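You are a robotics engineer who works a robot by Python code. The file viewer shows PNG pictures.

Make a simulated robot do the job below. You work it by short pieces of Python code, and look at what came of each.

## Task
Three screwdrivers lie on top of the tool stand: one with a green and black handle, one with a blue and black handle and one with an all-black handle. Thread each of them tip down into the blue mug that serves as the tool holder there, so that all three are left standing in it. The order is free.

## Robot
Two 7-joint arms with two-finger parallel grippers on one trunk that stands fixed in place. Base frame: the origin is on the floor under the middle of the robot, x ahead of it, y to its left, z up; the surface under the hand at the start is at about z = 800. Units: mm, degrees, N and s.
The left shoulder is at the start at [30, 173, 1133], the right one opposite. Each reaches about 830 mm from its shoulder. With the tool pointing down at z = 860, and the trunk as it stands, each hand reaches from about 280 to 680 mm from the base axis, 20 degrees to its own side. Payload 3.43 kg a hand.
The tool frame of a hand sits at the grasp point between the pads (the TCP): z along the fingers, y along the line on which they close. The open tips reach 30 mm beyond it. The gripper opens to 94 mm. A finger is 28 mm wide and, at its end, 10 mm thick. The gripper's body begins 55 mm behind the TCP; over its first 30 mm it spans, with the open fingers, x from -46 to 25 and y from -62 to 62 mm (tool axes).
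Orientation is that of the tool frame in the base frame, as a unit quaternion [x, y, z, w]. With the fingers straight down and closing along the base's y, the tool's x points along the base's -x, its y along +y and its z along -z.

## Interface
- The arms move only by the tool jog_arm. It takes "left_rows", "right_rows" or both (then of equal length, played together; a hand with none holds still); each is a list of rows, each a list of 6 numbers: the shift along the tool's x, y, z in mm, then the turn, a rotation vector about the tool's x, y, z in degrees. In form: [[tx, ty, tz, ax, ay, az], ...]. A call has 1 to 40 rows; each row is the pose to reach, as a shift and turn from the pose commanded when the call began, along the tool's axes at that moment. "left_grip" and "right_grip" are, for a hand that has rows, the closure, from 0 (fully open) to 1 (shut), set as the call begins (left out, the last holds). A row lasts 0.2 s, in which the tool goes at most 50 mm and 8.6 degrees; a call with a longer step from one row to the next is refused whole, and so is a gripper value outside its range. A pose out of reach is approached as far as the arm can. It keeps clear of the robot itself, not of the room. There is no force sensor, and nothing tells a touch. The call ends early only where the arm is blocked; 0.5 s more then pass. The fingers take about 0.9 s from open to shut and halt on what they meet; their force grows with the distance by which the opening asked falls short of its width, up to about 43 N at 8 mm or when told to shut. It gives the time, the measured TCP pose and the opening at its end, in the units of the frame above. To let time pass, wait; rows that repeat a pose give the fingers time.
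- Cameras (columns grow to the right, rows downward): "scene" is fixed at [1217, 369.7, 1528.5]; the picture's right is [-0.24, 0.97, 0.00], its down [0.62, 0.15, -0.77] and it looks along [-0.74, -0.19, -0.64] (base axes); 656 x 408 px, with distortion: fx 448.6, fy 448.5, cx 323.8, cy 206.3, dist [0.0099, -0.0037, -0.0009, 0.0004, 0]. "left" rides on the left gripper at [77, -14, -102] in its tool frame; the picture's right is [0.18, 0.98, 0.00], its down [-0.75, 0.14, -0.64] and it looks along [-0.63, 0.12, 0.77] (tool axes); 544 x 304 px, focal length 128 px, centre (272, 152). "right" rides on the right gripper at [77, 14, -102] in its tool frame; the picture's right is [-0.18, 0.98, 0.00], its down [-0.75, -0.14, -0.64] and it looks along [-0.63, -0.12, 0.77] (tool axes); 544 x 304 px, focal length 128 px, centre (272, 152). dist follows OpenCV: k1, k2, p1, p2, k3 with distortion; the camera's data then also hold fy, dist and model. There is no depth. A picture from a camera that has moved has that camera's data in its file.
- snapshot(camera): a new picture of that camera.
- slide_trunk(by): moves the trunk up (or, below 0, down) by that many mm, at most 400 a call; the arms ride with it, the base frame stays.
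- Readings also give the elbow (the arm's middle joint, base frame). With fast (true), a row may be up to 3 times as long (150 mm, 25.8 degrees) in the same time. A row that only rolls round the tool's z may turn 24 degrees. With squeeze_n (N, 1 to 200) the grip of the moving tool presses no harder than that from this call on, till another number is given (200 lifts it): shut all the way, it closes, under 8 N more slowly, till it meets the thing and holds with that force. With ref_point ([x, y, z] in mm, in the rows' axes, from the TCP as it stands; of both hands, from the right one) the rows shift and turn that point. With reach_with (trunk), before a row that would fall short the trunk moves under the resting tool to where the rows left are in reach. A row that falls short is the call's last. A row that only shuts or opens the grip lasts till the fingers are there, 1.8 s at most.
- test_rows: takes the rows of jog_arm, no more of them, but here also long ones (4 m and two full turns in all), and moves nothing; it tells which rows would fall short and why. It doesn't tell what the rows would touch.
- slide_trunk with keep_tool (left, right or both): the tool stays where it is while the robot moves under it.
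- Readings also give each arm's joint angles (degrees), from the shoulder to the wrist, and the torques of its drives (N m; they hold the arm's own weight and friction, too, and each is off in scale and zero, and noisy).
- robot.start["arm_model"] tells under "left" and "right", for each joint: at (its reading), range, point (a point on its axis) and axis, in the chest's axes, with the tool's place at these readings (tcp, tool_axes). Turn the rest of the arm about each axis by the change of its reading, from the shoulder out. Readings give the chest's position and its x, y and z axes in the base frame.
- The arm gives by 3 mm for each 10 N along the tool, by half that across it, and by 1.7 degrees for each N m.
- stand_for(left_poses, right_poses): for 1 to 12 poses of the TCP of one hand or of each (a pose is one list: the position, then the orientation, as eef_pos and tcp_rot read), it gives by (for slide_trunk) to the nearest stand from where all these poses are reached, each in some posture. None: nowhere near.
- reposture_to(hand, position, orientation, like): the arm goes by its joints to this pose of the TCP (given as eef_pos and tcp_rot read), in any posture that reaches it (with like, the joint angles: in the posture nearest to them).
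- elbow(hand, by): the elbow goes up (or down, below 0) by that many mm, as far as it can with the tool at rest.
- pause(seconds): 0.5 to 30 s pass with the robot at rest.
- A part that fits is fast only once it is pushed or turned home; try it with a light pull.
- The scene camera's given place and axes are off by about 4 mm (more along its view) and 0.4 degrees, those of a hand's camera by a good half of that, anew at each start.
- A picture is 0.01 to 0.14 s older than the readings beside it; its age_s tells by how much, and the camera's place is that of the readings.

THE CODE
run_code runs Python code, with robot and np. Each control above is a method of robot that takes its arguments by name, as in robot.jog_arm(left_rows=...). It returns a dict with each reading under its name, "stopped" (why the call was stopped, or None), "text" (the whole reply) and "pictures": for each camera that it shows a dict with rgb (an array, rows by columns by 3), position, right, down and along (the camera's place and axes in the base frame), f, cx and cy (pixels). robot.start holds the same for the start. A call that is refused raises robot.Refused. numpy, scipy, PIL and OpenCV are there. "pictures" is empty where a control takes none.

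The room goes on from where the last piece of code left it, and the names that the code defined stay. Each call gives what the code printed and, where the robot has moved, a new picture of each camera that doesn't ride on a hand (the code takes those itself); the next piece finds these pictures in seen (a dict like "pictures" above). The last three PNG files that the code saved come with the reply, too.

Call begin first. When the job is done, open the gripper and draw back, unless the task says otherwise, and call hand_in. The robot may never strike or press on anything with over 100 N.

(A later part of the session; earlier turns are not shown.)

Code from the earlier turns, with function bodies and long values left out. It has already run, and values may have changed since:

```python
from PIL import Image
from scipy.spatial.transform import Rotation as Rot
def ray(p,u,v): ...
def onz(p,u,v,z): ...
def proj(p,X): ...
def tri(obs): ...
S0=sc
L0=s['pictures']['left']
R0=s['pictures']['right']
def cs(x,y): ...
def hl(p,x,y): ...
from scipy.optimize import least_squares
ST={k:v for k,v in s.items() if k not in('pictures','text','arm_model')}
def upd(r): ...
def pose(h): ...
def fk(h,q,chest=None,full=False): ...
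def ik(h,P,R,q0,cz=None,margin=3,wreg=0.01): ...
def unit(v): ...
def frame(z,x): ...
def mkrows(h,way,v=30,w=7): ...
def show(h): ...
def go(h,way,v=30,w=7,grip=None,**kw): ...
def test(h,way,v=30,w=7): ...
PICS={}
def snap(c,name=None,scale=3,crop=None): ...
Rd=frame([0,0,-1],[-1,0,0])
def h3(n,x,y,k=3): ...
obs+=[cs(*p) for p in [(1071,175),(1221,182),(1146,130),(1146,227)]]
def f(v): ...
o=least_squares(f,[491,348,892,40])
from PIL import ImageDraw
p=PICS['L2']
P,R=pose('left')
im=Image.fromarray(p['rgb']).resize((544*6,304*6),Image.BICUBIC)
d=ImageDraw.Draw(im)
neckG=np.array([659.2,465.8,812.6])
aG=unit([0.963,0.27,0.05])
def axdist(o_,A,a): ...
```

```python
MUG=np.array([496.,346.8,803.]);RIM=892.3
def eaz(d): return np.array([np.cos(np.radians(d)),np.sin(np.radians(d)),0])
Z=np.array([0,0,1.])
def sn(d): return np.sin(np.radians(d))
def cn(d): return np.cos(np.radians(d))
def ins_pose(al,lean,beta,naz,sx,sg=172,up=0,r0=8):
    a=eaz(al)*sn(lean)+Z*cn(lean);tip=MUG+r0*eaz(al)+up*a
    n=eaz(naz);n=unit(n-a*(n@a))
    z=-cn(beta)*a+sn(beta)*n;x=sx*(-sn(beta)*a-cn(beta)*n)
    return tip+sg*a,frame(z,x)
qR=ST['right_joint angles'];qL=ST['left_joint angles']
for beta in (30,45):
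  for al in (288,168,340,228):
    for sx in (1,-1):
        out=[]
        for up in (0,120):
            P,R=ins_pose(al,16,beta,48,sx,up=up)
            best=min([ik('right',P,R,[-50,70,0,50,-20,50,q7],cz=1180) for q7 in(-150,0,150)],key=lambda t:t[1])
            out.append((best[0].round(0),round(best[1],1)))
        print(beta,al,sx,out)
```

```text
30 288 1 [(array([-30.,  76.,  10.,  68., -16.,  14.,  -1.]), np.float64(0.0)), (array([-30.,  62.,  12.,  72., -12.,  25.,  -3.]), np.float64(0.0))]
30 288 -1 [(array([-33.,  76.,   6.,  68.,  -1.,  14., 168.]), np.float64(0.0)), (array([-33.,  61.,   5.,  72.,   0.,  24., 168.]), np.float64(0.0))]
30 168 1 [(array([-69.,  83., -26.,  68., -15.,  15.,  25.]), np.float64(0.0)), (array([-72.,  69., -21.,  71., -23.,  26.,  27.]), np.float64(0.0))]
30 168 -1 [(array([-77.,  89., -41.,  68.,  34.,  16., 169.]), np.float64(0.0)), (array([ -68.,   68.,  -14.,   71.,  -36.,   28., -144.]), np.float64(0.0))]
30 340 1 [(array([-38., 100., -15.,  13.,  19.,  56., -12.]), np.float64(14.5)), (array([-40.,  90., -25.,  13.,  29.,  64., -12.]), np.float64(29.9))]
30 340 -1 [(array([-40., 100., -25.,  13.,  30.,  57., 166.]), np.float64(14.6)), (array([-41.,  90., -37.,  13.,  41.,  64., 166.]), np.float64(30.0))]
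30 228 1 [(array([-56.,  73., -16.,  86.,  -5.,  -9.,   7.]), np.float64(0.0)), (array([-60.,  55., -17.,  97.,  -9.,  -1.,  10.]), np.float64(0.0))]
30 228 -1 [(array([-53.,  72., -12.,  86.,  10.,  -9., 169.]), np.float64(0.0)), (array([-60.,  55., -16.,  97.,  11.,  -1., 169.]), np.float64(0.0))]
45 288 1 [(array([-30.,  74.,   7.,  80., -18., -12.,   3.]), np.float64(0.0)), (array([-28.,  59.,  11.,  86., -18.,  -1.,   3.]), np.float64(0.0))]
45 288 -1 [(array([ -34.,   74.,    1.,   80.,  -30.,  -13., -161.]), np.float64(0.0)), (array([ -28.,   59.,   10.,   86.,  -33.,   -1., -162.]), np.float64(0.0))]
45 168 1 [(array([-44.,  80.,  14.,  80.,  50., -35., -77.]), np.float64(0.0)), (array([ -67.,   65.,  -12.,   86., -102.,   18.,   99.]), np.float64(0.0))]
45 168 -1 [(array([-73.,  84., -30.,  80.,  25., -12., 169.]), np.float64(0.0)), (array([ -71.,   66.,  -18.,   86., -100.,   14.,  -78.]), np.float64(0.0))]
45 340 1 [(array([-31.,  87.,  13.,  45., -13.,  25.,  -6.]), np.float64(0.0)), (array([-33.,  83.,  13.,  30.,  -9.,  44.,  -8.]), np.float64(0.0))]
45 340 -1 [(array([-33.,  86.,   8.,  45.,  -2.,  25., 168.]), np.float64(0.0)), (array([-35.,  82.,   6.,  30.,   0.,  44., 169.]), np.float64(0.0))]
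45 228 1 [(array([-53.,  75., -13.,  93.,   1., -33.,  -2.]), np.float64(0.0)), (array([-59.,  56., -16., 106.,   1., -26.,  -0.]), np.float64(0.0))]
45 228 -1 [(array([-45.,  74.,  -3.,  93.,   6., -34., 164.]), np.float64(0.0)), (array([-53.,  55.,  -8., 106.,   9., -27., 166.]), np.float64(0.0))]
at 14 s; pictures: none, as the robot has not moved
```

```python
r=upd(robot.slide_trunk(by=-80,keep_tool='both'));show('left');show('right')
ah=unit([0.963,0.27,0]);phi=29
RgL=frame(sn(phi)*ah-cn(phi)*Z,-ah)
Gg=neckG+22*ah;Gg[2]=812.5
PgL=Gg-23.4*RgL[:,2];print(PgL)
test('left',[(PgL+[-20,-6,110],RgL),(PgL+[0,0,50],RgL),(PgL,RgL)])
go('left',[(PgL+[-20,-6,110],RgL),(PgL+[0,0,50],RgL)],grip=0.4)
snap('left','L3')
```

```text
left P [560.5 349.6 989.7] z [-0.002, 0.0, -1.0] x [-1.0, 0.002, 0.002] w 93.7 q [12.3, 42.6, -0.3, 58.5, -20.0, 75.5, -8.1] chest 1056.0 stop None
right P [ 481.6 -120.4 1098.5] z [-0.004, 0.002, -1.0] x [-1.0, -0.006, 0.004] w 93.9 q [-18.1, 26.9, -2.5, 80.8, -18.3, 78.8, 20.2] chest 1056.0 stop None
[669.5 468.7 833. ]
every row is in reach
left P [669.4 467.3 882.6] z [0.468, 0.131, -0.874] x [-0.841, -0.236, -0.486] w 56.0 q [24.6, 60.8, -0.4, 41.5, -16.0, 41.0, -5.4] chest 1056.0 stop None
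at 18 s; pictures: scene, L3.png
```

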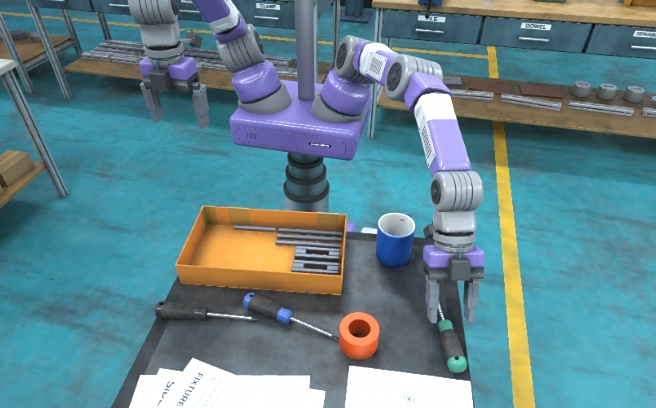

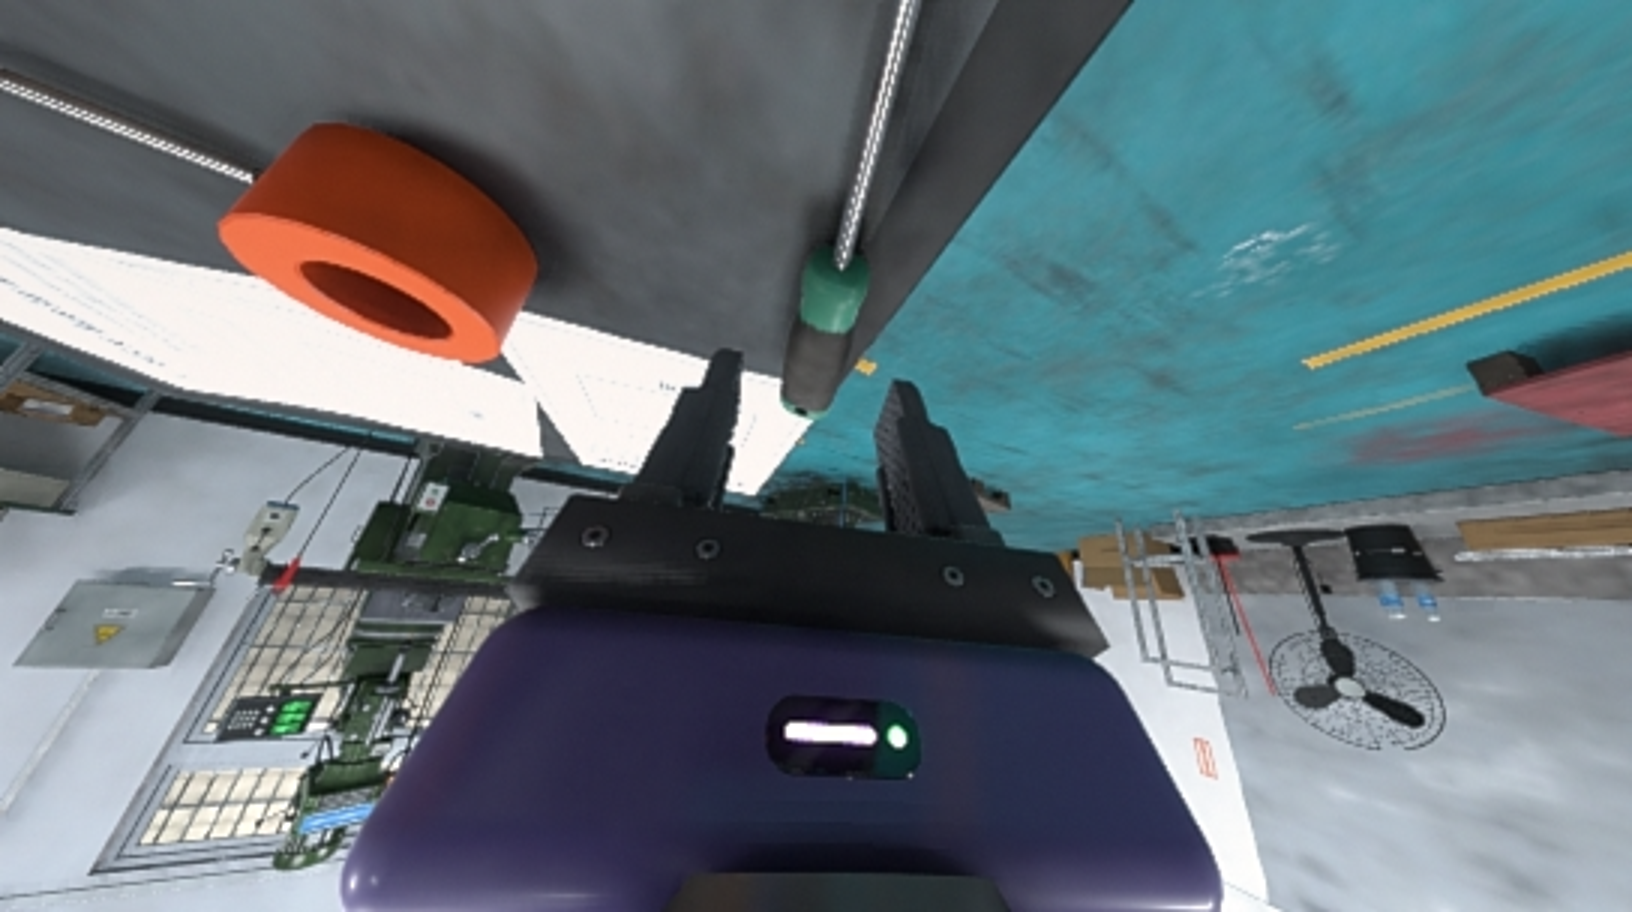

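```python
import copy
PICS['S0']=S0;PICS['L0']=L0;PICS['R0']=R0
def O(n,x,y,k=3): return (n,(x+.5)/k-.5,(y+.5)/k-.5)
def C(x,y): return ('S0',)+cs(x,y)[1:]
FE={'blackhole':[C(206,494),O('R1',811,235)],
'blackneck':[C(388,535),O('R1',866,377),O('R2',818,195),O('L2',420,434)],
'blackse':[C(563,553),O('R1',898,468),O('R2',867,350),O('L2',510,433)],
'bluehole':[C(565,463),O('R1',936,486),O('R2',908,357),O('L2',472,408)],
'p1':[C(330,712),O('R1',771,368),O('R2',704,224)],
'p2':[C(198,752),O('R1',720,313),O('R2',629,140)],
'p3':[C(120,780),O('R1',688,278),O('R2',582,84)],
'trayfl':[C(266,340),O('R1',968,213),O('L2',168,374)],
'greenhole':[C(1386,711),O('L1',893,200),O('L3',802,411)],
'greenneck':[C(1333,560),O('L1',732,172),O('L3',843,263)],
'greense':[C(1294,431),O('L1',530,150),O('L2',933,329)],
'greentip':[C(1287,414),O('L1',492,145),O('L2',934,309)],
'p4':[C(1441,803),O('L1',913,155)],
'p5':[C(957,744),O('L1',826,440)],
'ring':[C(998,592),O('L1',786,455),O('L2',743,486),O('L3',378,300),O('L0',499,332,2),O('R0',739,279,2)],
'traybr':[C(948,138),O('L1',155,585),O('L0',464,184,2),O('R0',745,79,2)],
'traybl':[C(370,103),O('L0',206,188,2),O('R0',463,191,2),O('R1',1632,0)][:3],
'tabc':[C(1366,242),O('L0',617,189,2),O('L2',1108,20)],
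}
CAL={'S':np.zeros(6),'L':np.zeros(6),'R':np.zeros(6)}
def adj(p,c):
    B=np.stack([p['right'],p['down'],p['along']],1);q={k:v for k,v in p.items()}
    q['position']=p['position']+B@c[:3];B2=B@Rot.from_rotvec(np.radians(c[3:])).as_matrix()
    q['right'],q['down'],q['along']=B2.T;return q
# finger corners in tool frame, camera in tool frame
def camtool(h,p):
    P,R=pose(h);q={k:v for k,v in p.items()}
    q['position']=R.T@(p['position']-P)
    for k in('right','down','along'):q[k]=R.T@p[k]
    return q
CTL=camtool('left',PICS['L3']);print({k:np.round(CTL[k],3).tolist() for k in('position','right','down','along')})
CTR=dict(CTL);CTR['position']=CTL['position']*[1,-1,1];CTR['right']=CTL['right']*[-1,1,-1];CTR['down']=CTL['down']*[1,-1,1];CTR['along']=CTL['along']*[1,-1,1]
FING=[('L',(14,-28,30),(742,351)),('L',(14,28,30),(893,379)),('L',(14,-47,30),(690,343)),('L',(14,47,30),(942,388)),('R',(14,-47,30),(680,386)),('R',(14,47,30),(940,338))]
names=list(FE)
X0=np.array([tri([(PICS[n],u,v) for n,u,v in FE[k]])[0] for k in names])
def res(v):
    c={'S':v[:6],'L':v[6:12],'R':v[12:18]};X=v[18:].reshape(-1,3);out=[]
    A={n:adj(PICS[n],c[n[0]]) for n in PICS}
    for k,x in zip(names,X):
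        for n,u,w in FE[k]: out+=list((proj(A[n],x)[0]-[u,w])/0.6)
    for h,x,uv in FING:
        out+=list((proj(adj(CTL if h=='L' else CTR,c[h]),np.array(x,float))[0]-((np.array(uv)+.5)/3-.5))/0.7)
    out+=list(v[:6]/[4,4,6,.4,.4,.4])+list(v[6:12]/[2.5,2.5,3,.3,.3,.3])+list(v[12:18]/[2.5,2.5,3,.3,.3,.3])
    return np.array(out)
o=least_squares(res,np.r_[np.zeros(18),X0.ravel()],loss='soft_l1')
CAL={'S':o.x[:6],'L':o.x[6:12],'R':o.x[12:18]}
for k in CAL:print(k,np.round(CAL[k],2).tolist())
for k,x in zip(names,o.x[18:].reshape(-1,3)):print(k,x)
print(o.fun)
```

```text
{'position': [77.631, -13.674, -101.583], 'right': [0.184, 0.983, 0.001], 'down': [-0.753, 0.141, -0.643], 'along': [-0.632, 0.117, 0.766]}
S [1.16, -0.28, 2.8, 0.09, -0.07, 0.04]
L [-0.01, -1.81, -0.32, -0.47, 0.04, 0.11]
R [2.38, -1.12, 4.33, -0.22, -0.06, 0.19]
blackhole [762.6 -67.2 830.4]
blackneck [750.5  20.7 811.9]
blackse [735.1 103.6 809.4]
bluehole [701.1  93.7 830. ]
p1 [838.2  30.4 798. ]
p2 [870.8 -15.6 799.4]
p3 [890.5 -42.1 798.2]
trayfl [683.9 -73.2 855.4]
greenhole [744.  487.3 830.4]
greenneck [657.6 465.9 813.8]
greense [576.9 441.9 807.6]
greentip [563.5 438.2 804.4]
p4 [763.8 515.6 800.6]
p5 [788.9 309.1 803.9]
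ring [733.3 313.8 841.6]
traybr [448.8 232.1 854.9]
traybl [ 498.4 -103.1  854.7]
tabc [410.7 474.6 794.6]
[-0.9  0.1  0.4  0.4  0.8 -0.5  0.6 -1.6 -1.4  0.2  0.1 -0.1 -0.  -3.1
  0.  -0.3 -1.3 -0.2  3.1 -0.6 -0.2 -1.2 -0.2 -0.7  0.5 -0.1  1.   2.2
 -0.1  0.2  0.7  0.8 -0.3 -0.4  0.8  0.3  0.2  0.7 -0.5 -0.8  1.   0.4
  0.4  0.4 -0.7 -0.6 -2.  -0.4  0.5  0.2  0.4  0.3  0.1 -0.2  0.4 -0.4
 -0.8 -0.5  1.8  0.5 -2.4 -0.1 -1.1  0.3  0.1  0.4 -0.3  0.3  0.3  0.2
  0.2  0.4 -0.3  0.3  0.3  0.1 -0.5  0.   0.2 -0.3  0.3  0.2 -0.3  0.5
 -1.  -0.1 -0.5  1.6  0.5 -0.4  0.4 -0.3  0.1  0.9  1.2  0.8 -0.2  0.7
 -1.8 -1.  -8.6 10.  -0.5  1.8  0.   0.3 -0.5 -1.1  0.9  0.7 -0.5 -0.2
  0.4 -0.7  0.1  0.4  1.9  0.7  0.4 -0.7  1.2  0.2 -0.5 -1.1  1.2 -0.9
 -0.8  0.3  0.3 -0.1  0.5  0.2 -0.2  0.1 -0.  -0.7 -0.1 -1.6  0.1  0.4
  1.  -0.4  1.4 -0.7 -0.2  0.6]
at 18 s; pictures: none, as the robot has not moved
```

```python
def cam(n): return adj(PICS[n],CAL[n[0]])
def hc(n,x,y,k=3,o=(0,0)): return (cam(n),(x+.5)/k-.5+o[0],(y+.5)/k-.5+o[1])
Gg=np.array([657.8,465.3,814.0])+22*ah
PgL=Gg-24*RgL[:,2];print(PgL)
go('left',[(PgL+[0,0,15],RgL)],v=15)
go('left',[(PgL,RgL)],v=8)
snap('left','L4',scale=6,crop=(170,20,390,190));
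```

```text
[667.8 468.1 835. ]
left P [667.  469.5 849. ] z [0.468, 0.131, -0.874] x [-0.841, -0.238, -0.486] w 56.0 q [25.6, 63.5, -0.6, 42.1, -16.0, 37.6, -5.7] chest 1056.0 stop None
left P [667.8 468.9 836.6] z [0.463, 0.129, -0.877] x [-0.844, -0.239, -0.481] w 56.0 q [25.8, 65.3, -0.7, 40.6, -15.9, 37.6, -5.8] chest 1056.0 stop None
at 20 s; pictures: scene, L4.png
```

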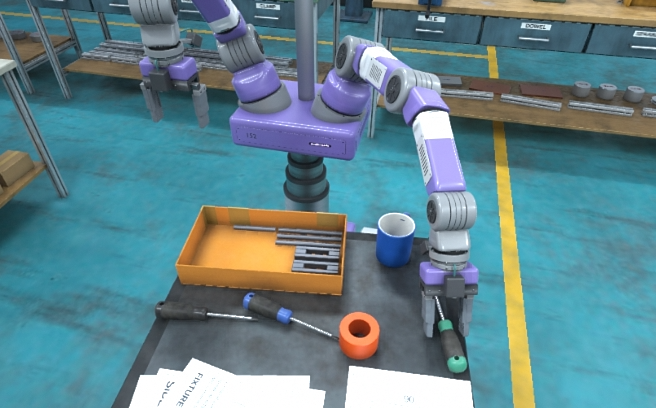

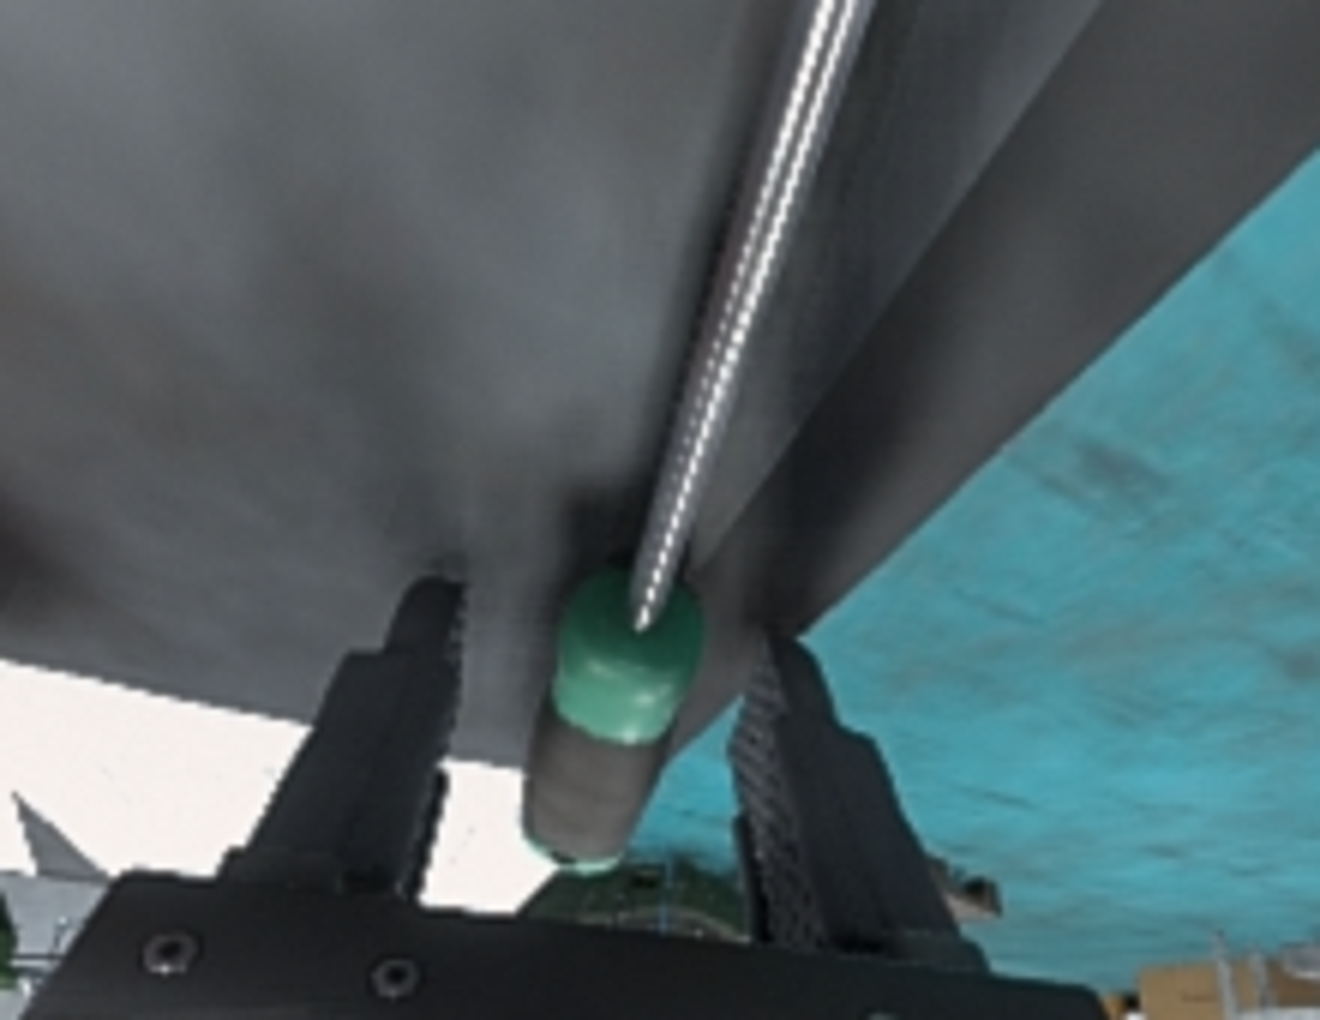

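```python
X,e=tri([hc('L4',642,620,6,(170,20)),hc('L3',843,261),hc('L1',732,172),hc('S0',1333,560,4,(110,180))]);print(X,e)
P,R=pose('left');print('neck in tool',R.T@(X-P))
CMD={}
def base(h):
    P,R=pose(h)
    if h in CMD:
        Pc,Rc=CMD[h];rv=Rot.from_matrix(Rc.T@R).as_rotvec()
        if np.linalg.norm(P-Pc)<8 and np.degrees(np.linalg.norm(rv))<3: return Pc,Rc
    return P,R
def mkrows(h,way,v=30,w=7):
    P0,R0_=base(h);rows=[];Pa,Ra=P0,R0_
    for Pb,Rb in way:
        Pb=np.array(Pb,float);Rb=Ra if Rb is None else Rb
        rv=Rot.from_matrix(Ra.T@Rb).as_rotvec()
        n=max(1,int(np.ceil(max(np.linalg.norm(Pb-Pa)/v,np.degrees(np.linalg.norm(rv))/w))))
        for i in range(1,n+1):
            P=Pa+(Pb-Pa)*i/n;R=Ra@Rot.from_rotvec(rv*i/n).as_matrix()
            rows.append([float(x) for x in np.r_[R0_.T@(P-P0),np.degrees(Rot.from_matrix(R0_.T@R).as_rotvec())]])
        Pa,Ra=Pb,Rb
    mkrows.last=(Pa,Ra)
    return rows
def go(h,way,v=30,w=7,grip=None,free=True,**kw):
    rows=mkrows(h,way,v,w);Pc,Rc=mkrows.last
    a={h+'_rows':rows}
    if grip is not None:a[h+'_grip']=grip
    r=upd(robot.jog_arm(**a,**kw));P,R=pose(h)
    rv=Rot.from_matrix(Rc.T@R).as_rotvec()
    k=0.3 if free else 0
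    CMD[h]=(Pc+k*(P-Pc),Rc@Rot.from_rotvec(k*rv).as_matrix())
    show(h);print('   err',P-Pc,np.round(np.degrees(rv),2).tolist())
    extra=[l for l in r['text'].split('\n') if ':' not in l or 'short' in l or 'block' in l or 'stop' in l]
    if extra:print('   ',extra)
    if r['stopped'] or any('short' in l for l in extra): CMD.pop(h,None)
    return r
def grip(h,g,n=1,**kw):
    r=upd(robot.jog_arm(**{h+'_rows':[[0.]*6]*n,h+'_grip':g},**kw));show(h);return r
dy=(R.T@(X-P))[1]
go('left',[(P+R[:,1]*dy+[0,0,-1.5],R)],v=8)
grip('left',1.0)
P,R=base('left')
go('left',[(P+[0,0,15],R)],v=6)
snap('left','L5',scale=6,crop=(170,20,390,190));
```

```text
[657.8 465.9 813.5] [1.2, 1.0, 2.0, 2.2]
neck in tool [20.3 -0.1 15.2]
left P [666.9 467.7 834.4] z [0.463, 0.129, -0.877] x [-0.844, -0.239, -0.481] w 56.0 q [25.9, 65.5, -0.6, 40.5, -15.9, 37.5, -5.8] chest 1056.0 stop None
   err [-0.9 -1.1 -0.7] [0.0, 0.0, 0.0]
left P [667.1 467.4 834.7] z [0.463, 0.129, -0.877] x [-0.844, -0.239, -0.481] w 28.4 q [25.9, 65.5, -0.7, 40.5, -15.9, 37.5, -5.7] chest 1056.0 stop None
left P [665.4 468.  848.4] z [0.463, 0.129, -0.877] x [-0.844, -0.239, -0.481] w 28.4 q [25.4, 63.8, -0.8, 41.3, -15.9, 38.5, -5.6] chest 1056.0 stop None
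   err [-2.2 -0.5 -1.5] [0.0, 0.0, 0.0]
at 22 s; pictures: scene, L5.png
```

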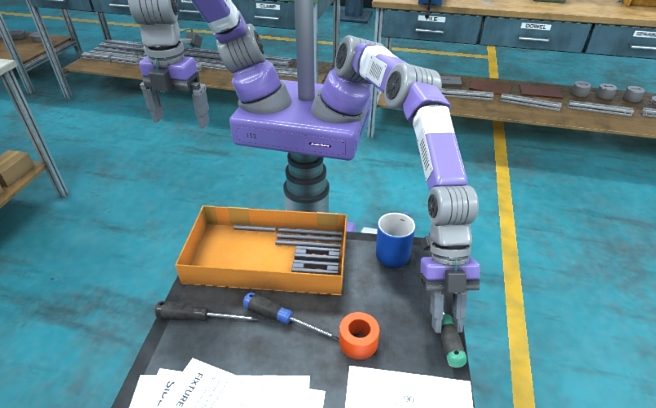

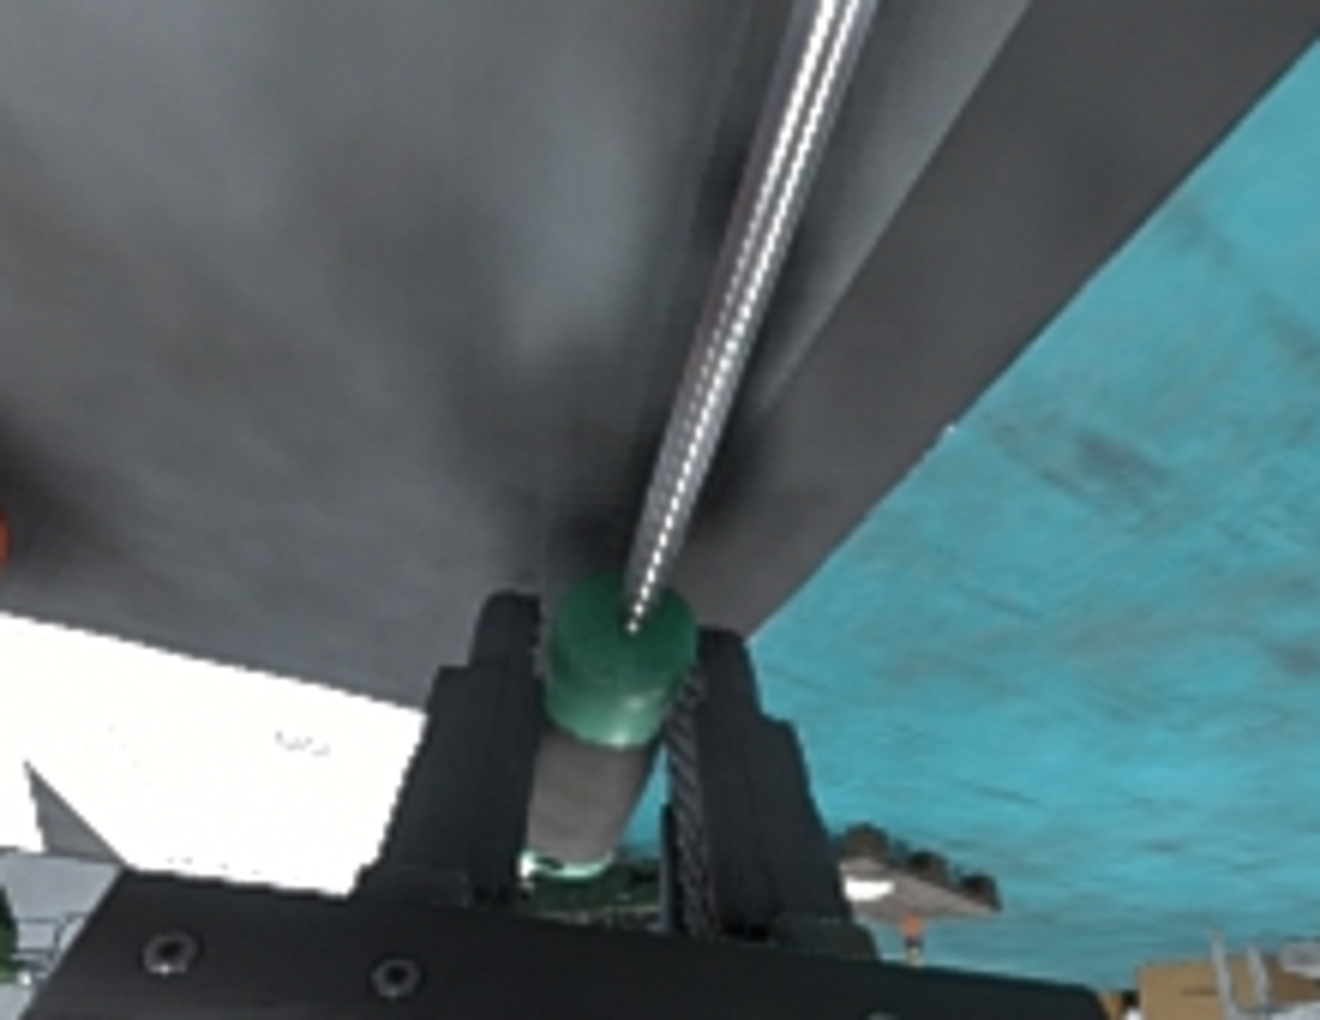

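```python
Pg=np.array([667.1,467.6,834.7]);Rg=pose('left')[1]
neck_t=Rg.T@(np.array([657.8,465.6,813.0])-Pg);a_t=Rg.T@unit([0.964,0.264,0.04]);neck_t[1]=0;a_t[1]=0;a_t=unit(a_t)
print(neck_t,np.round(a_t,3).tolist())
def hold_pose(neck_t,a_t,neck,a,m):
    # tool pose that puts the neck at neck, axis along a, tool z on the side m
    Ft=frame(a_t,[0,0,1]);Fw=frame(a,m);R=Fw@Ft.T
    return np.array(neck)-R@neck_t,R
aH=np.array([0,-1.,0]);neckH=np.array([530,130,960.])
PLh,RLh=hold_pose(neck_t,a_t,neckH,aH,-Z)
beta=35
def recv(neck,a,n,beta,t=78,sx=1):
    n=unit(n-a*(n@a));z=-cn(beta)*a+sn(beta)*n;x=sx*(-sn(beta)*a-cn(beta)*n)
    return neck+t*a,frame(z,x)
PRh,RRh=recv(neckH,aH,-Z,beta)
print(ik('left',PLh,RLh,ST['left_joint angles'],cz=1056),ik('left',PLh,RLh,ST['left_joint angles'],cz=1130))
for q7 in(-100,0,100):print(ik('right',PRh,RRh,[-18,40,0,80,-18,60,q7],cz=1130))
P,R=base('left')
go('left',[(P+[-20,-10,60],R),([600,430,1000],R)],v=20)
upd(robot.slide_trunk(by=75,keep_tool='both'));CMD.clear();show('left');show('right')
test('left',[([560,300,1020],Rot.from_rotvec([0,0,-0.8]).as_matrix()@R),(PLh+[0,40,20],RLh),(PLh,RLh)])
test('right',[(PRh-80*RRh[:,2]+[0,-30,20],RRh),(PRh,RRh)])
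```

```text
[18.8  0.  14.5] [-0.895, 0.0, 0.445]
(array([ 23. ,  42.5,  37. ,  82.7, -20.1,  61.9, -74.4]), np.float64(0.0029284344988664266)) (array([ 25.6,  49.1,  36.1,  86. , -25.2,  53.7, -74.6]), np.float64(0.0030152111739423027))
(array([ -12.5,   58.1,  -12.7,   84.9, -118.1,  -54. , -129.7]), np.float64(0.0066473430889616115))
(array([ 0.7, 57.6,  7.4, 84.9, 43.2, 44.4, 60. ]), np.float64(0.001925197889783936))
(array([15.8, 62.3, 31.5, 84.9, 12.3, 37.4, 80.3]), np.float64(0.0035853942947300117))
left P [600.2 429.2 999.4] z [0.463, 0.129, -0.877] x [-0.844, -0.239, -0.481] w 28.1 q [17.1, 34.3, -4.8, 72.4, -18.0, 38.3, 1.2] chest 1056.0 stop None
   err [ 0.2 -0.8 -0.6] [0.0, 0.0, 0.0]
left P [600.4 429.3 997.3] z [0.463, 0.129, -0.877] x [-0.844, -0.239, -0.481] w 28.1 q [19.6, 39.7, -5.0, 76.7, -19.8, 28.3, 2.8] chest 1128.5 stop None
right P [ 481.7 -121.5 1097.1] z [-0.006, 0.002, -1.0] x [-1.0, -0.006, 0.006] w 93.9 q [-16.0, 29.5, -3.6, 90.4, -19.3, 66.3, 21.3] chest 1128.5 stop None
every row is in reach
every row is in reach
at 26 s; pictures: scene
```

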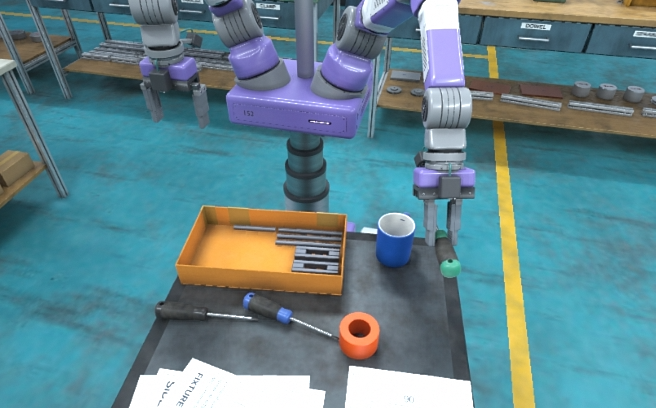

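```python
P,R=base('left')
go('right',[(PRh-80*RRh[:,2]+[0,-30,20],RRh)],grip=0.35)
go('left',[([560,300,1020],Rot.from_rotvec([0,0,-0.8]).as_matrix()@R),(PLh+[0,40,20],RLh),(PLh,RLh)],v=25,w=6)
go('right',[(PRh-70*RRh[:,2],RRh)],v=20)
snap('right','R3');snap('left','L6');
```

```text
right P [ 529.8  -44.3 1027.9] z [0.007, 0.817, -0.576] x [-0.002, 0.576, 0.817] w 60.9 q [4.2, 45.3, 1.1, 86.4, 41.4, 57.9, 61.0] chest 1128.5 stop None
   err [-0.2 -0.8  2. ] [-0.4, -0.17, -0.12]
left P [531.4 117.4 980.8] z [-0.004, -0.445, -0.896] x [-0.002, 0.896, -0.445] w 28.1 q [24.7, 48.9, 35.2, 85.5, -24.2, 54.0, -74.9] chest 1128.5 stop None
   err [ 1.4 -2.2 -0.5] [0.22, 0.04, -0.13]
right P [ 530.3   -4.4 1001.1] z [0.001, 0.816, -0.578] x [-0.004, 0.578, 0.816] w 60.9 q [1.9, 49.6, 2.6, 86.7, 43.1, 52.5, 60.1] chest 1128.5 stop None
   err [0.3 0.9 0.9] [-0.07, -0.28, -0.22]
at 35 s; pictures: scene, R3.png, L6.png
```

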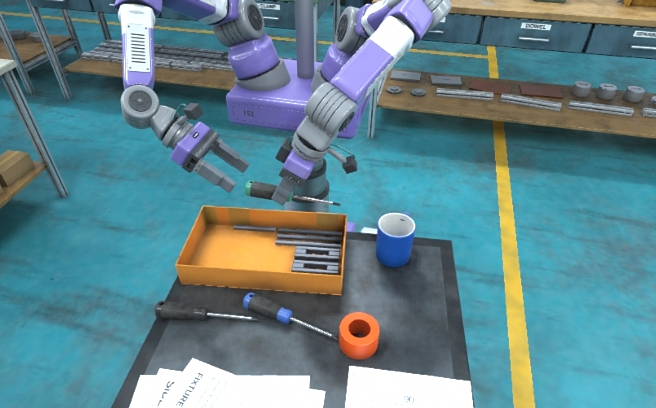

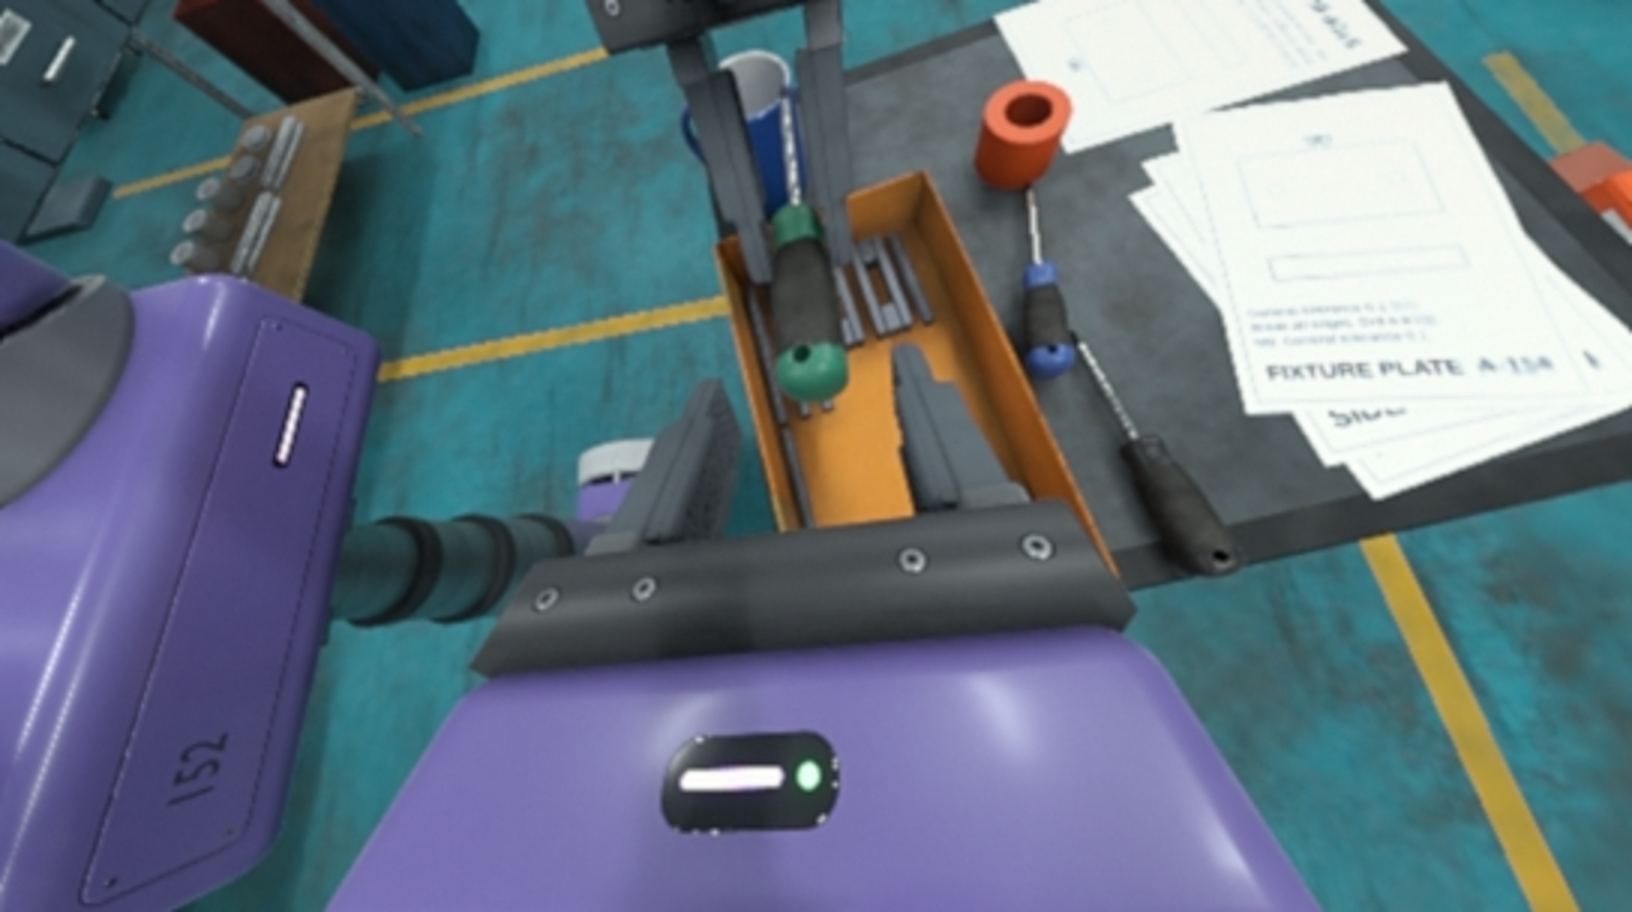

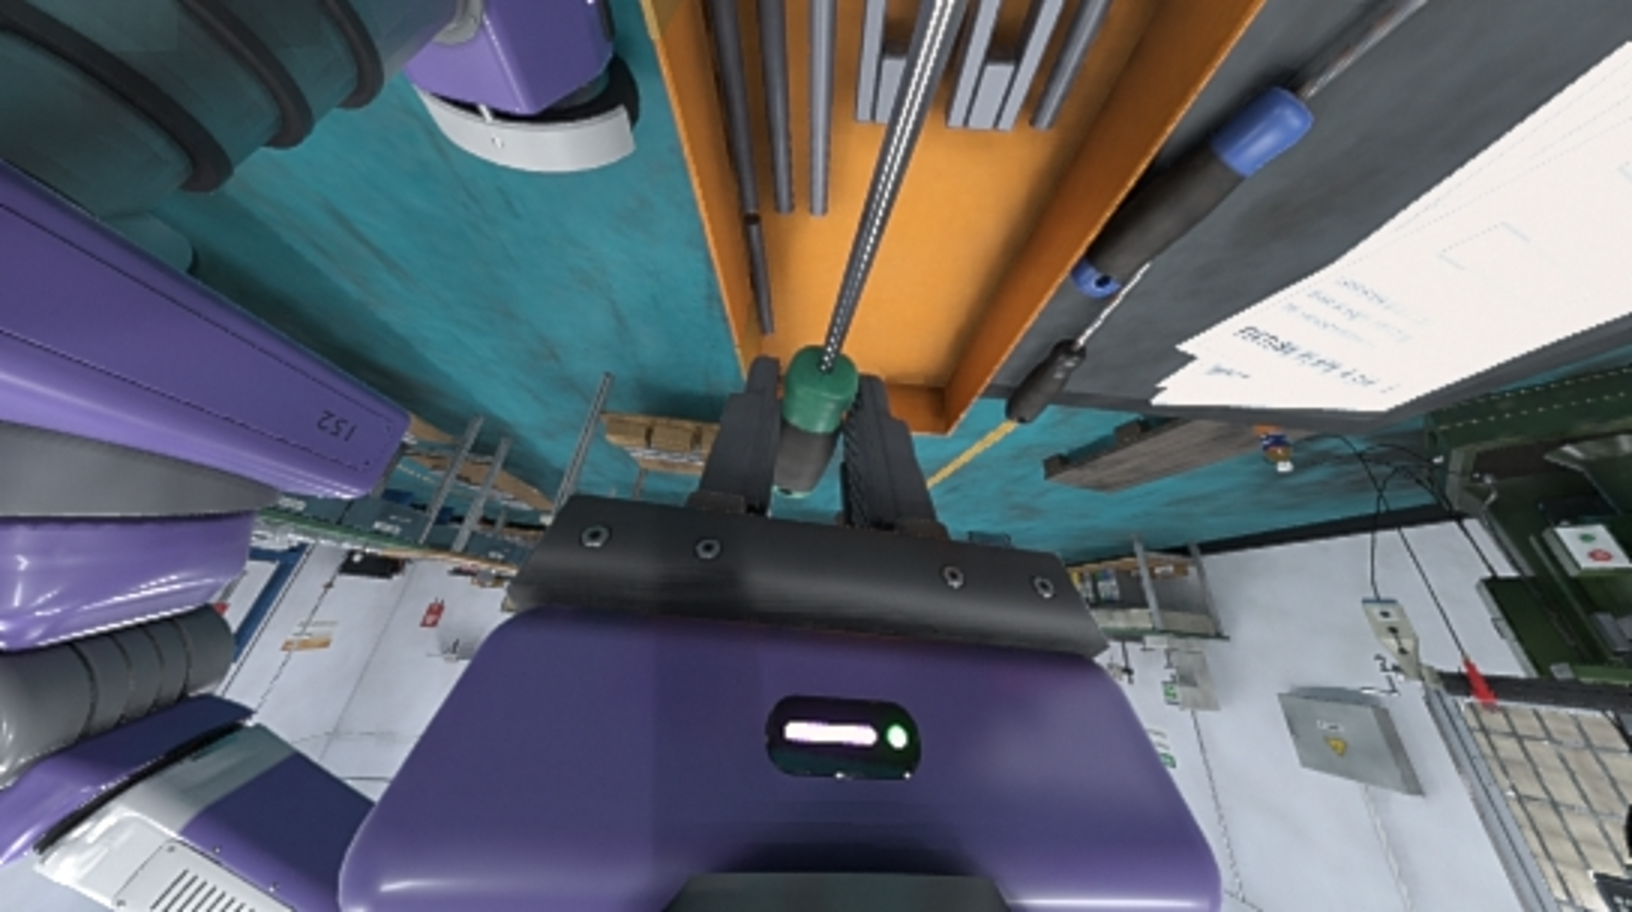

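```python
PROF=[(-100,0),(-99,2),(-88,3),(0,3),(0,11),(8,13.5),(25,12.5),(48,15),(70,16.3),(90,16),(100,10),(103,0)]
def draw_sd(d,p,neck,a,k,o,col=(255,0,0)):
    for sg in(1,-1):
        pts=[]
        for t,r in PROF:
            X=neck+t*a;n=unit(np.cross(a,X-p['position']));pts.append(X+sg*r*n)
        uv=(proj(p,pts)+.5-np.array(o))*k;d.line([tuple(x) for x in uv],fill=col,width=1)
def draw_f(d,p,h,k,o,col=(255,255,0),PR=None,w=None):
    P,R=pose(h) if PR is None else PR;w=ST[h+'_width'] if w is None else w
    for sg in(1,-1):
        pts=[P+R@np.array([x,sg*w/2,z]) for x,z in[(14,-30),(14,30),(-14,30),(-14,-30)]]
        uv=(proj(p,pts)+.5-np.array(o))*k;d.line([tuple(x) for x in uv],fill=col,width=1)
def ov(n,crop,k,sds=(),fs=(),out=None,mug=False):
    p=cam(n);im=Image.fromarray(p['rgb']).crop(crop);im=im.resize((im.width*k,im.height*k),Image.BICUBIC);d=ImageDraw.Draw(im)
    for neck,a in sds:draw_sd(d,p,neck,a,k,crop[:2])
    for h in fs:draw_f(d,p,h,k,crop[:2])
    if mug:
        for z,r in((RIM,38.9),(MUG[2],34)):
            pts=[np.array([MUG[0],MUG[1],z])+r*eaz(t) for t in range(0,361,10)]
            uv=(proj(p,pts)+.5-np.array(crop[:2]))*k;d.line([tuple(x) for x in uv],fill=(0,255,0),width=1)
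    im.save((out or n)+'.png')
def held(h,neck_t,a_t):
    P,R=pose(h);return P+R@neck_t,R@a_t
PICS['S1']=seen['scene']
sd=held('left',neck_t,a_t);print(sd)
ov('S1',(190,130,360,220),8,[sd],['left','right'])
ov('R3',(200,10,340,170),6,[sd],['left','right'])
```

```text
(array([529.8, 129.6, 960.9]), array([ 0., -1., -0.]))
at 35 s; pictures: S1.png, R3.png
```

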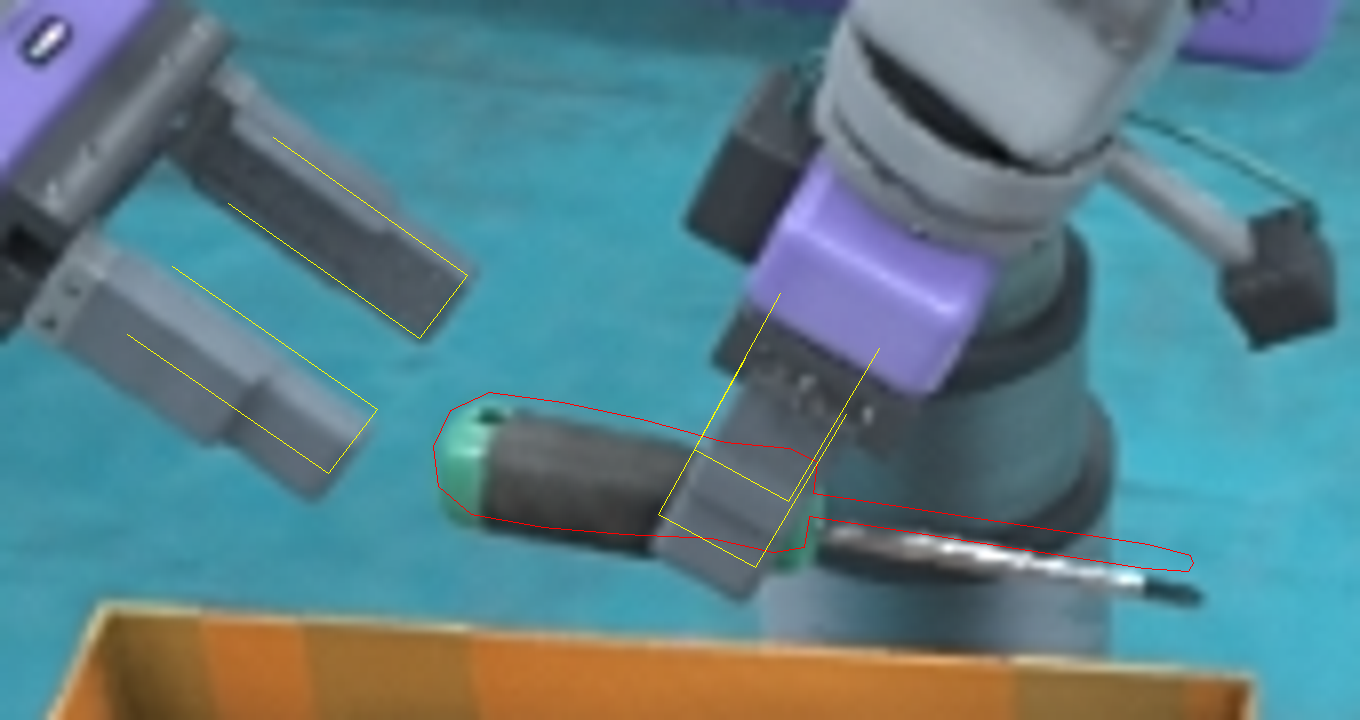

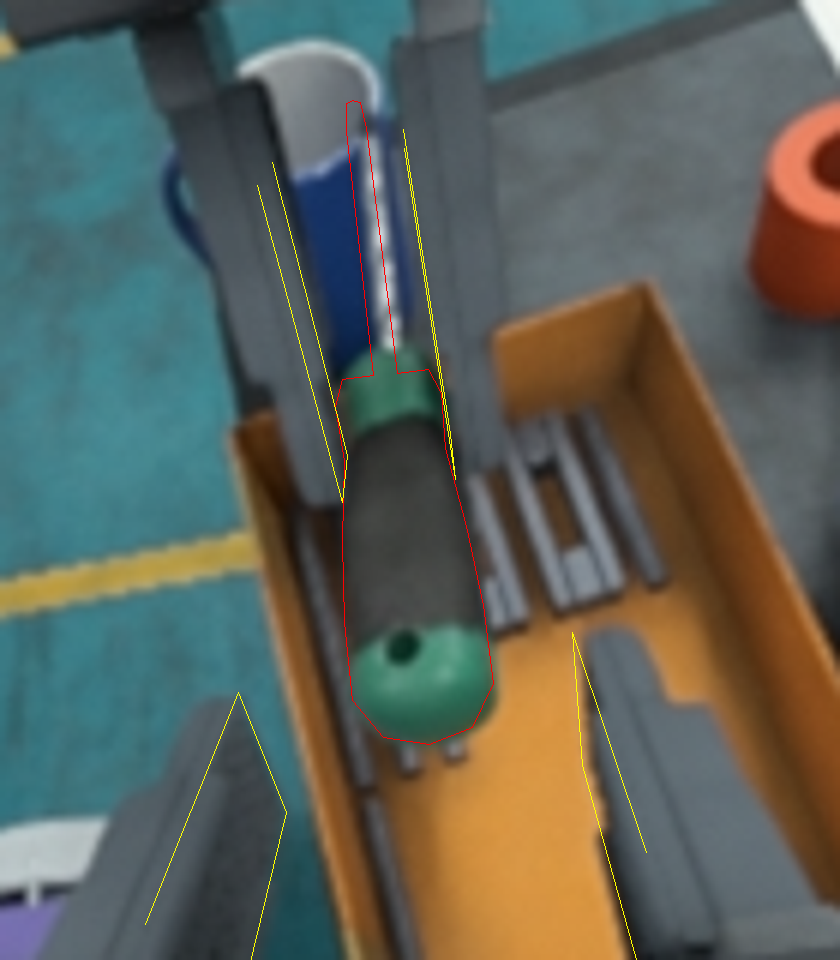

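```python
PRh2=PRh+[0.5,0,-1.5]
go('right',[(PRh2,RRh)],v=12)
snap('right','R4');snap('scene','S2')
ov('S2',(190,130,360,220),8,[sd],['left','right'])
ov('R4',(200,10,340,190),5,[sd],['left','right'])
```

```text
right P [529.7  52.2 957.9] z [0.004, 0.819, -0.573] x [-0.002, 0.573, 0.819] w 60.9 q [-1.0, 57.3, 4.9, 84.9, 45.8, 45.4, 58.4] chest 1128.5 stop None
   err [-0.8  0.2 -0.6] [-0.22, 0.02, -0.11]
at 37 s; pictures: scene, S2.png, R4.png
```

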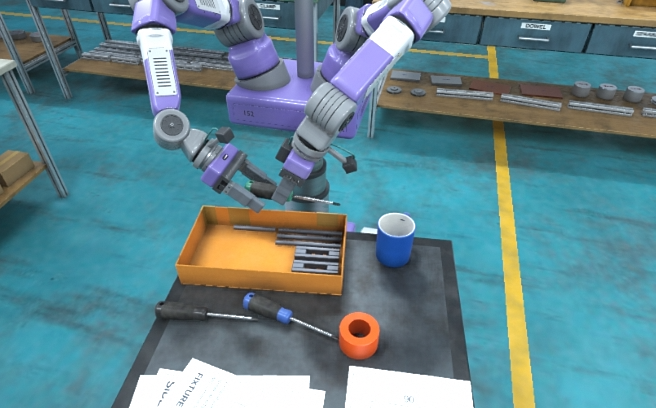

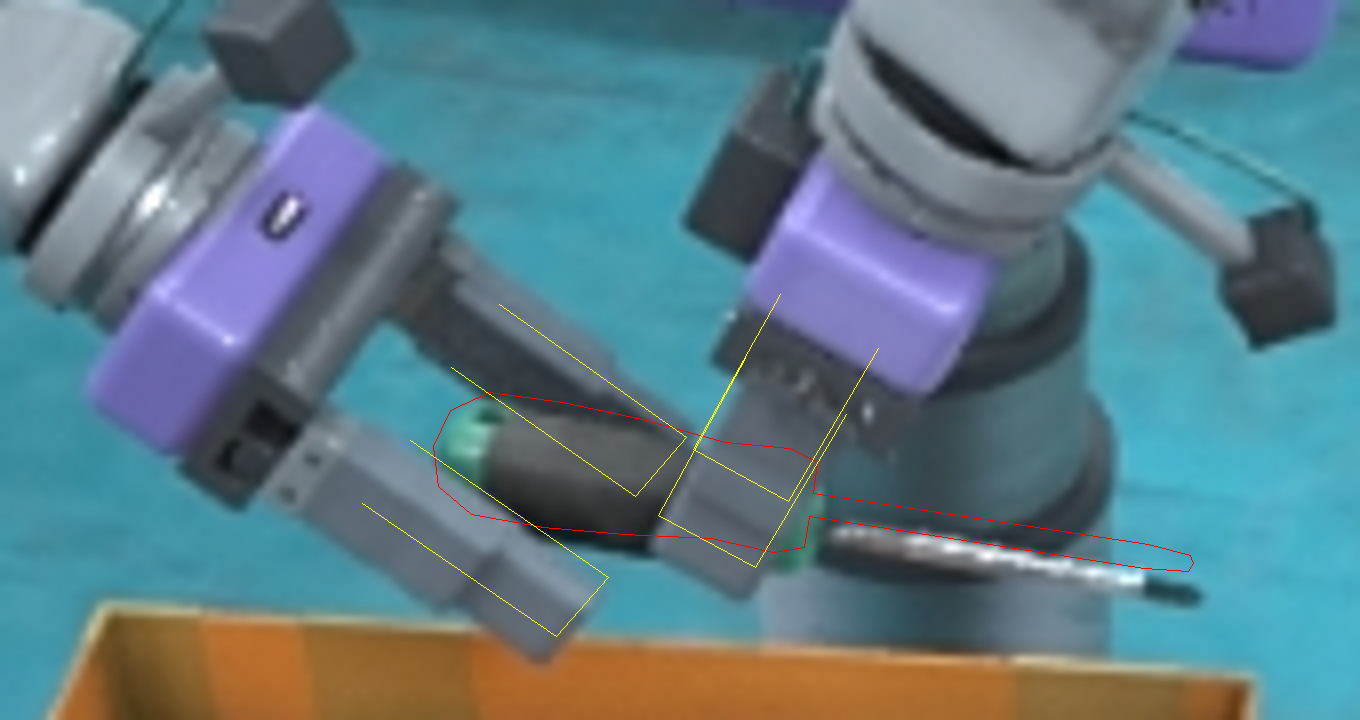

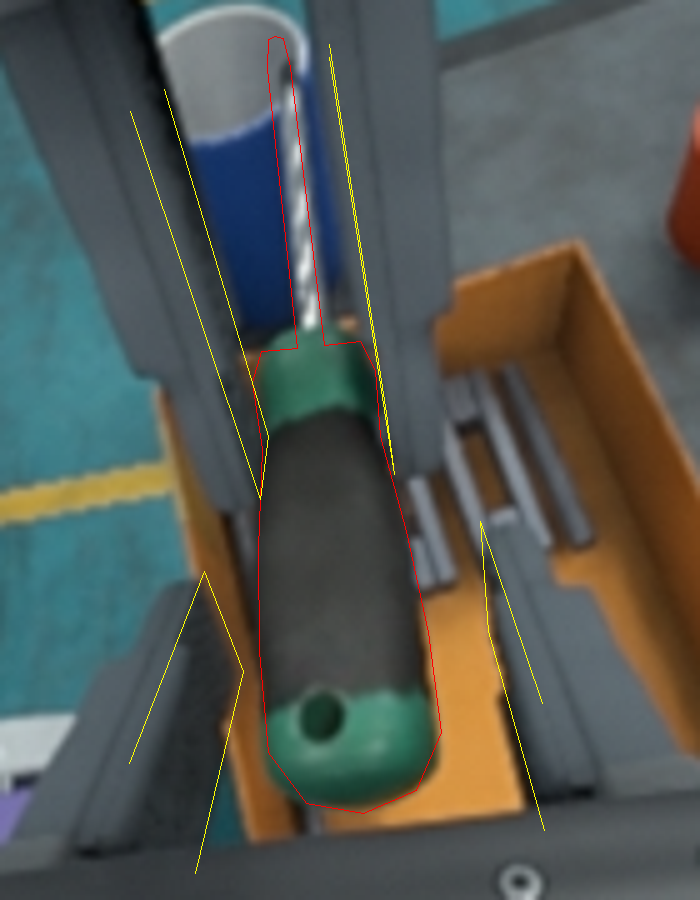

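```python
grip('right',1.0)
if 27<ST['right_width']<36:
    grip('left',0.4)
    P,R=base('left')
    go('left',[(P-25*R[:,2],R)],v=8)
    go('left',[(P-90*R[:,2]+[0,30,0],R)],v=20)
snap('right','R5');snap('scene','S3');snap('left','L7')
ov('S3',(190,130,360,220),8,[sd],['right'])
ov('R5',(200,10,340,190),5,[sd],['right'])
```

```text
right P [529.6  52.1 957.9] z [0.006, 0.819, -0.574] x [-0.005, 0.574, 0.819] w 33.8 q [-1.0, 57.2, 5.0, 85.0, 45.8, 45.3, 58.2] chest 1128.5 stop None
left P [529.9 119.1 982.3] z [0.003, -0.443, -0.896] x [-0.001, 0.896, -0.443] w 56.4 q [24.8, 48.7, 35.3, 85.9, -24.3, 53.6, -74.9] chest 1128.5 stop None
left P [ 530.5  130.3 1004.8] z [0.004, -0.445, -0.896] x [-0.0, 0.896, -0.445] w 56.4 q [25.7, 46.5, 36.3, 84.9, -23.1, 56.6, -75.9] chest 1128.5 stop None
   err [0.1 0.2 1.3] [-0.32, 0.03, 0.02]
left P [ 530.6  190.  1060.8] z [0.004, -0.445, -0.896] x [-0.0, 0.896, -0.445] w 56.4 q [30.3, 41.3, 38.7, 78.7, -19.6, 67.8, -81.8] chest 1128.5 stop None
   err [ 0.1  1.  -0.9] [-0.32, 0.03, 0.02]
at 41 s; pictures: scene, L7.png, S3.png, R5.png
```

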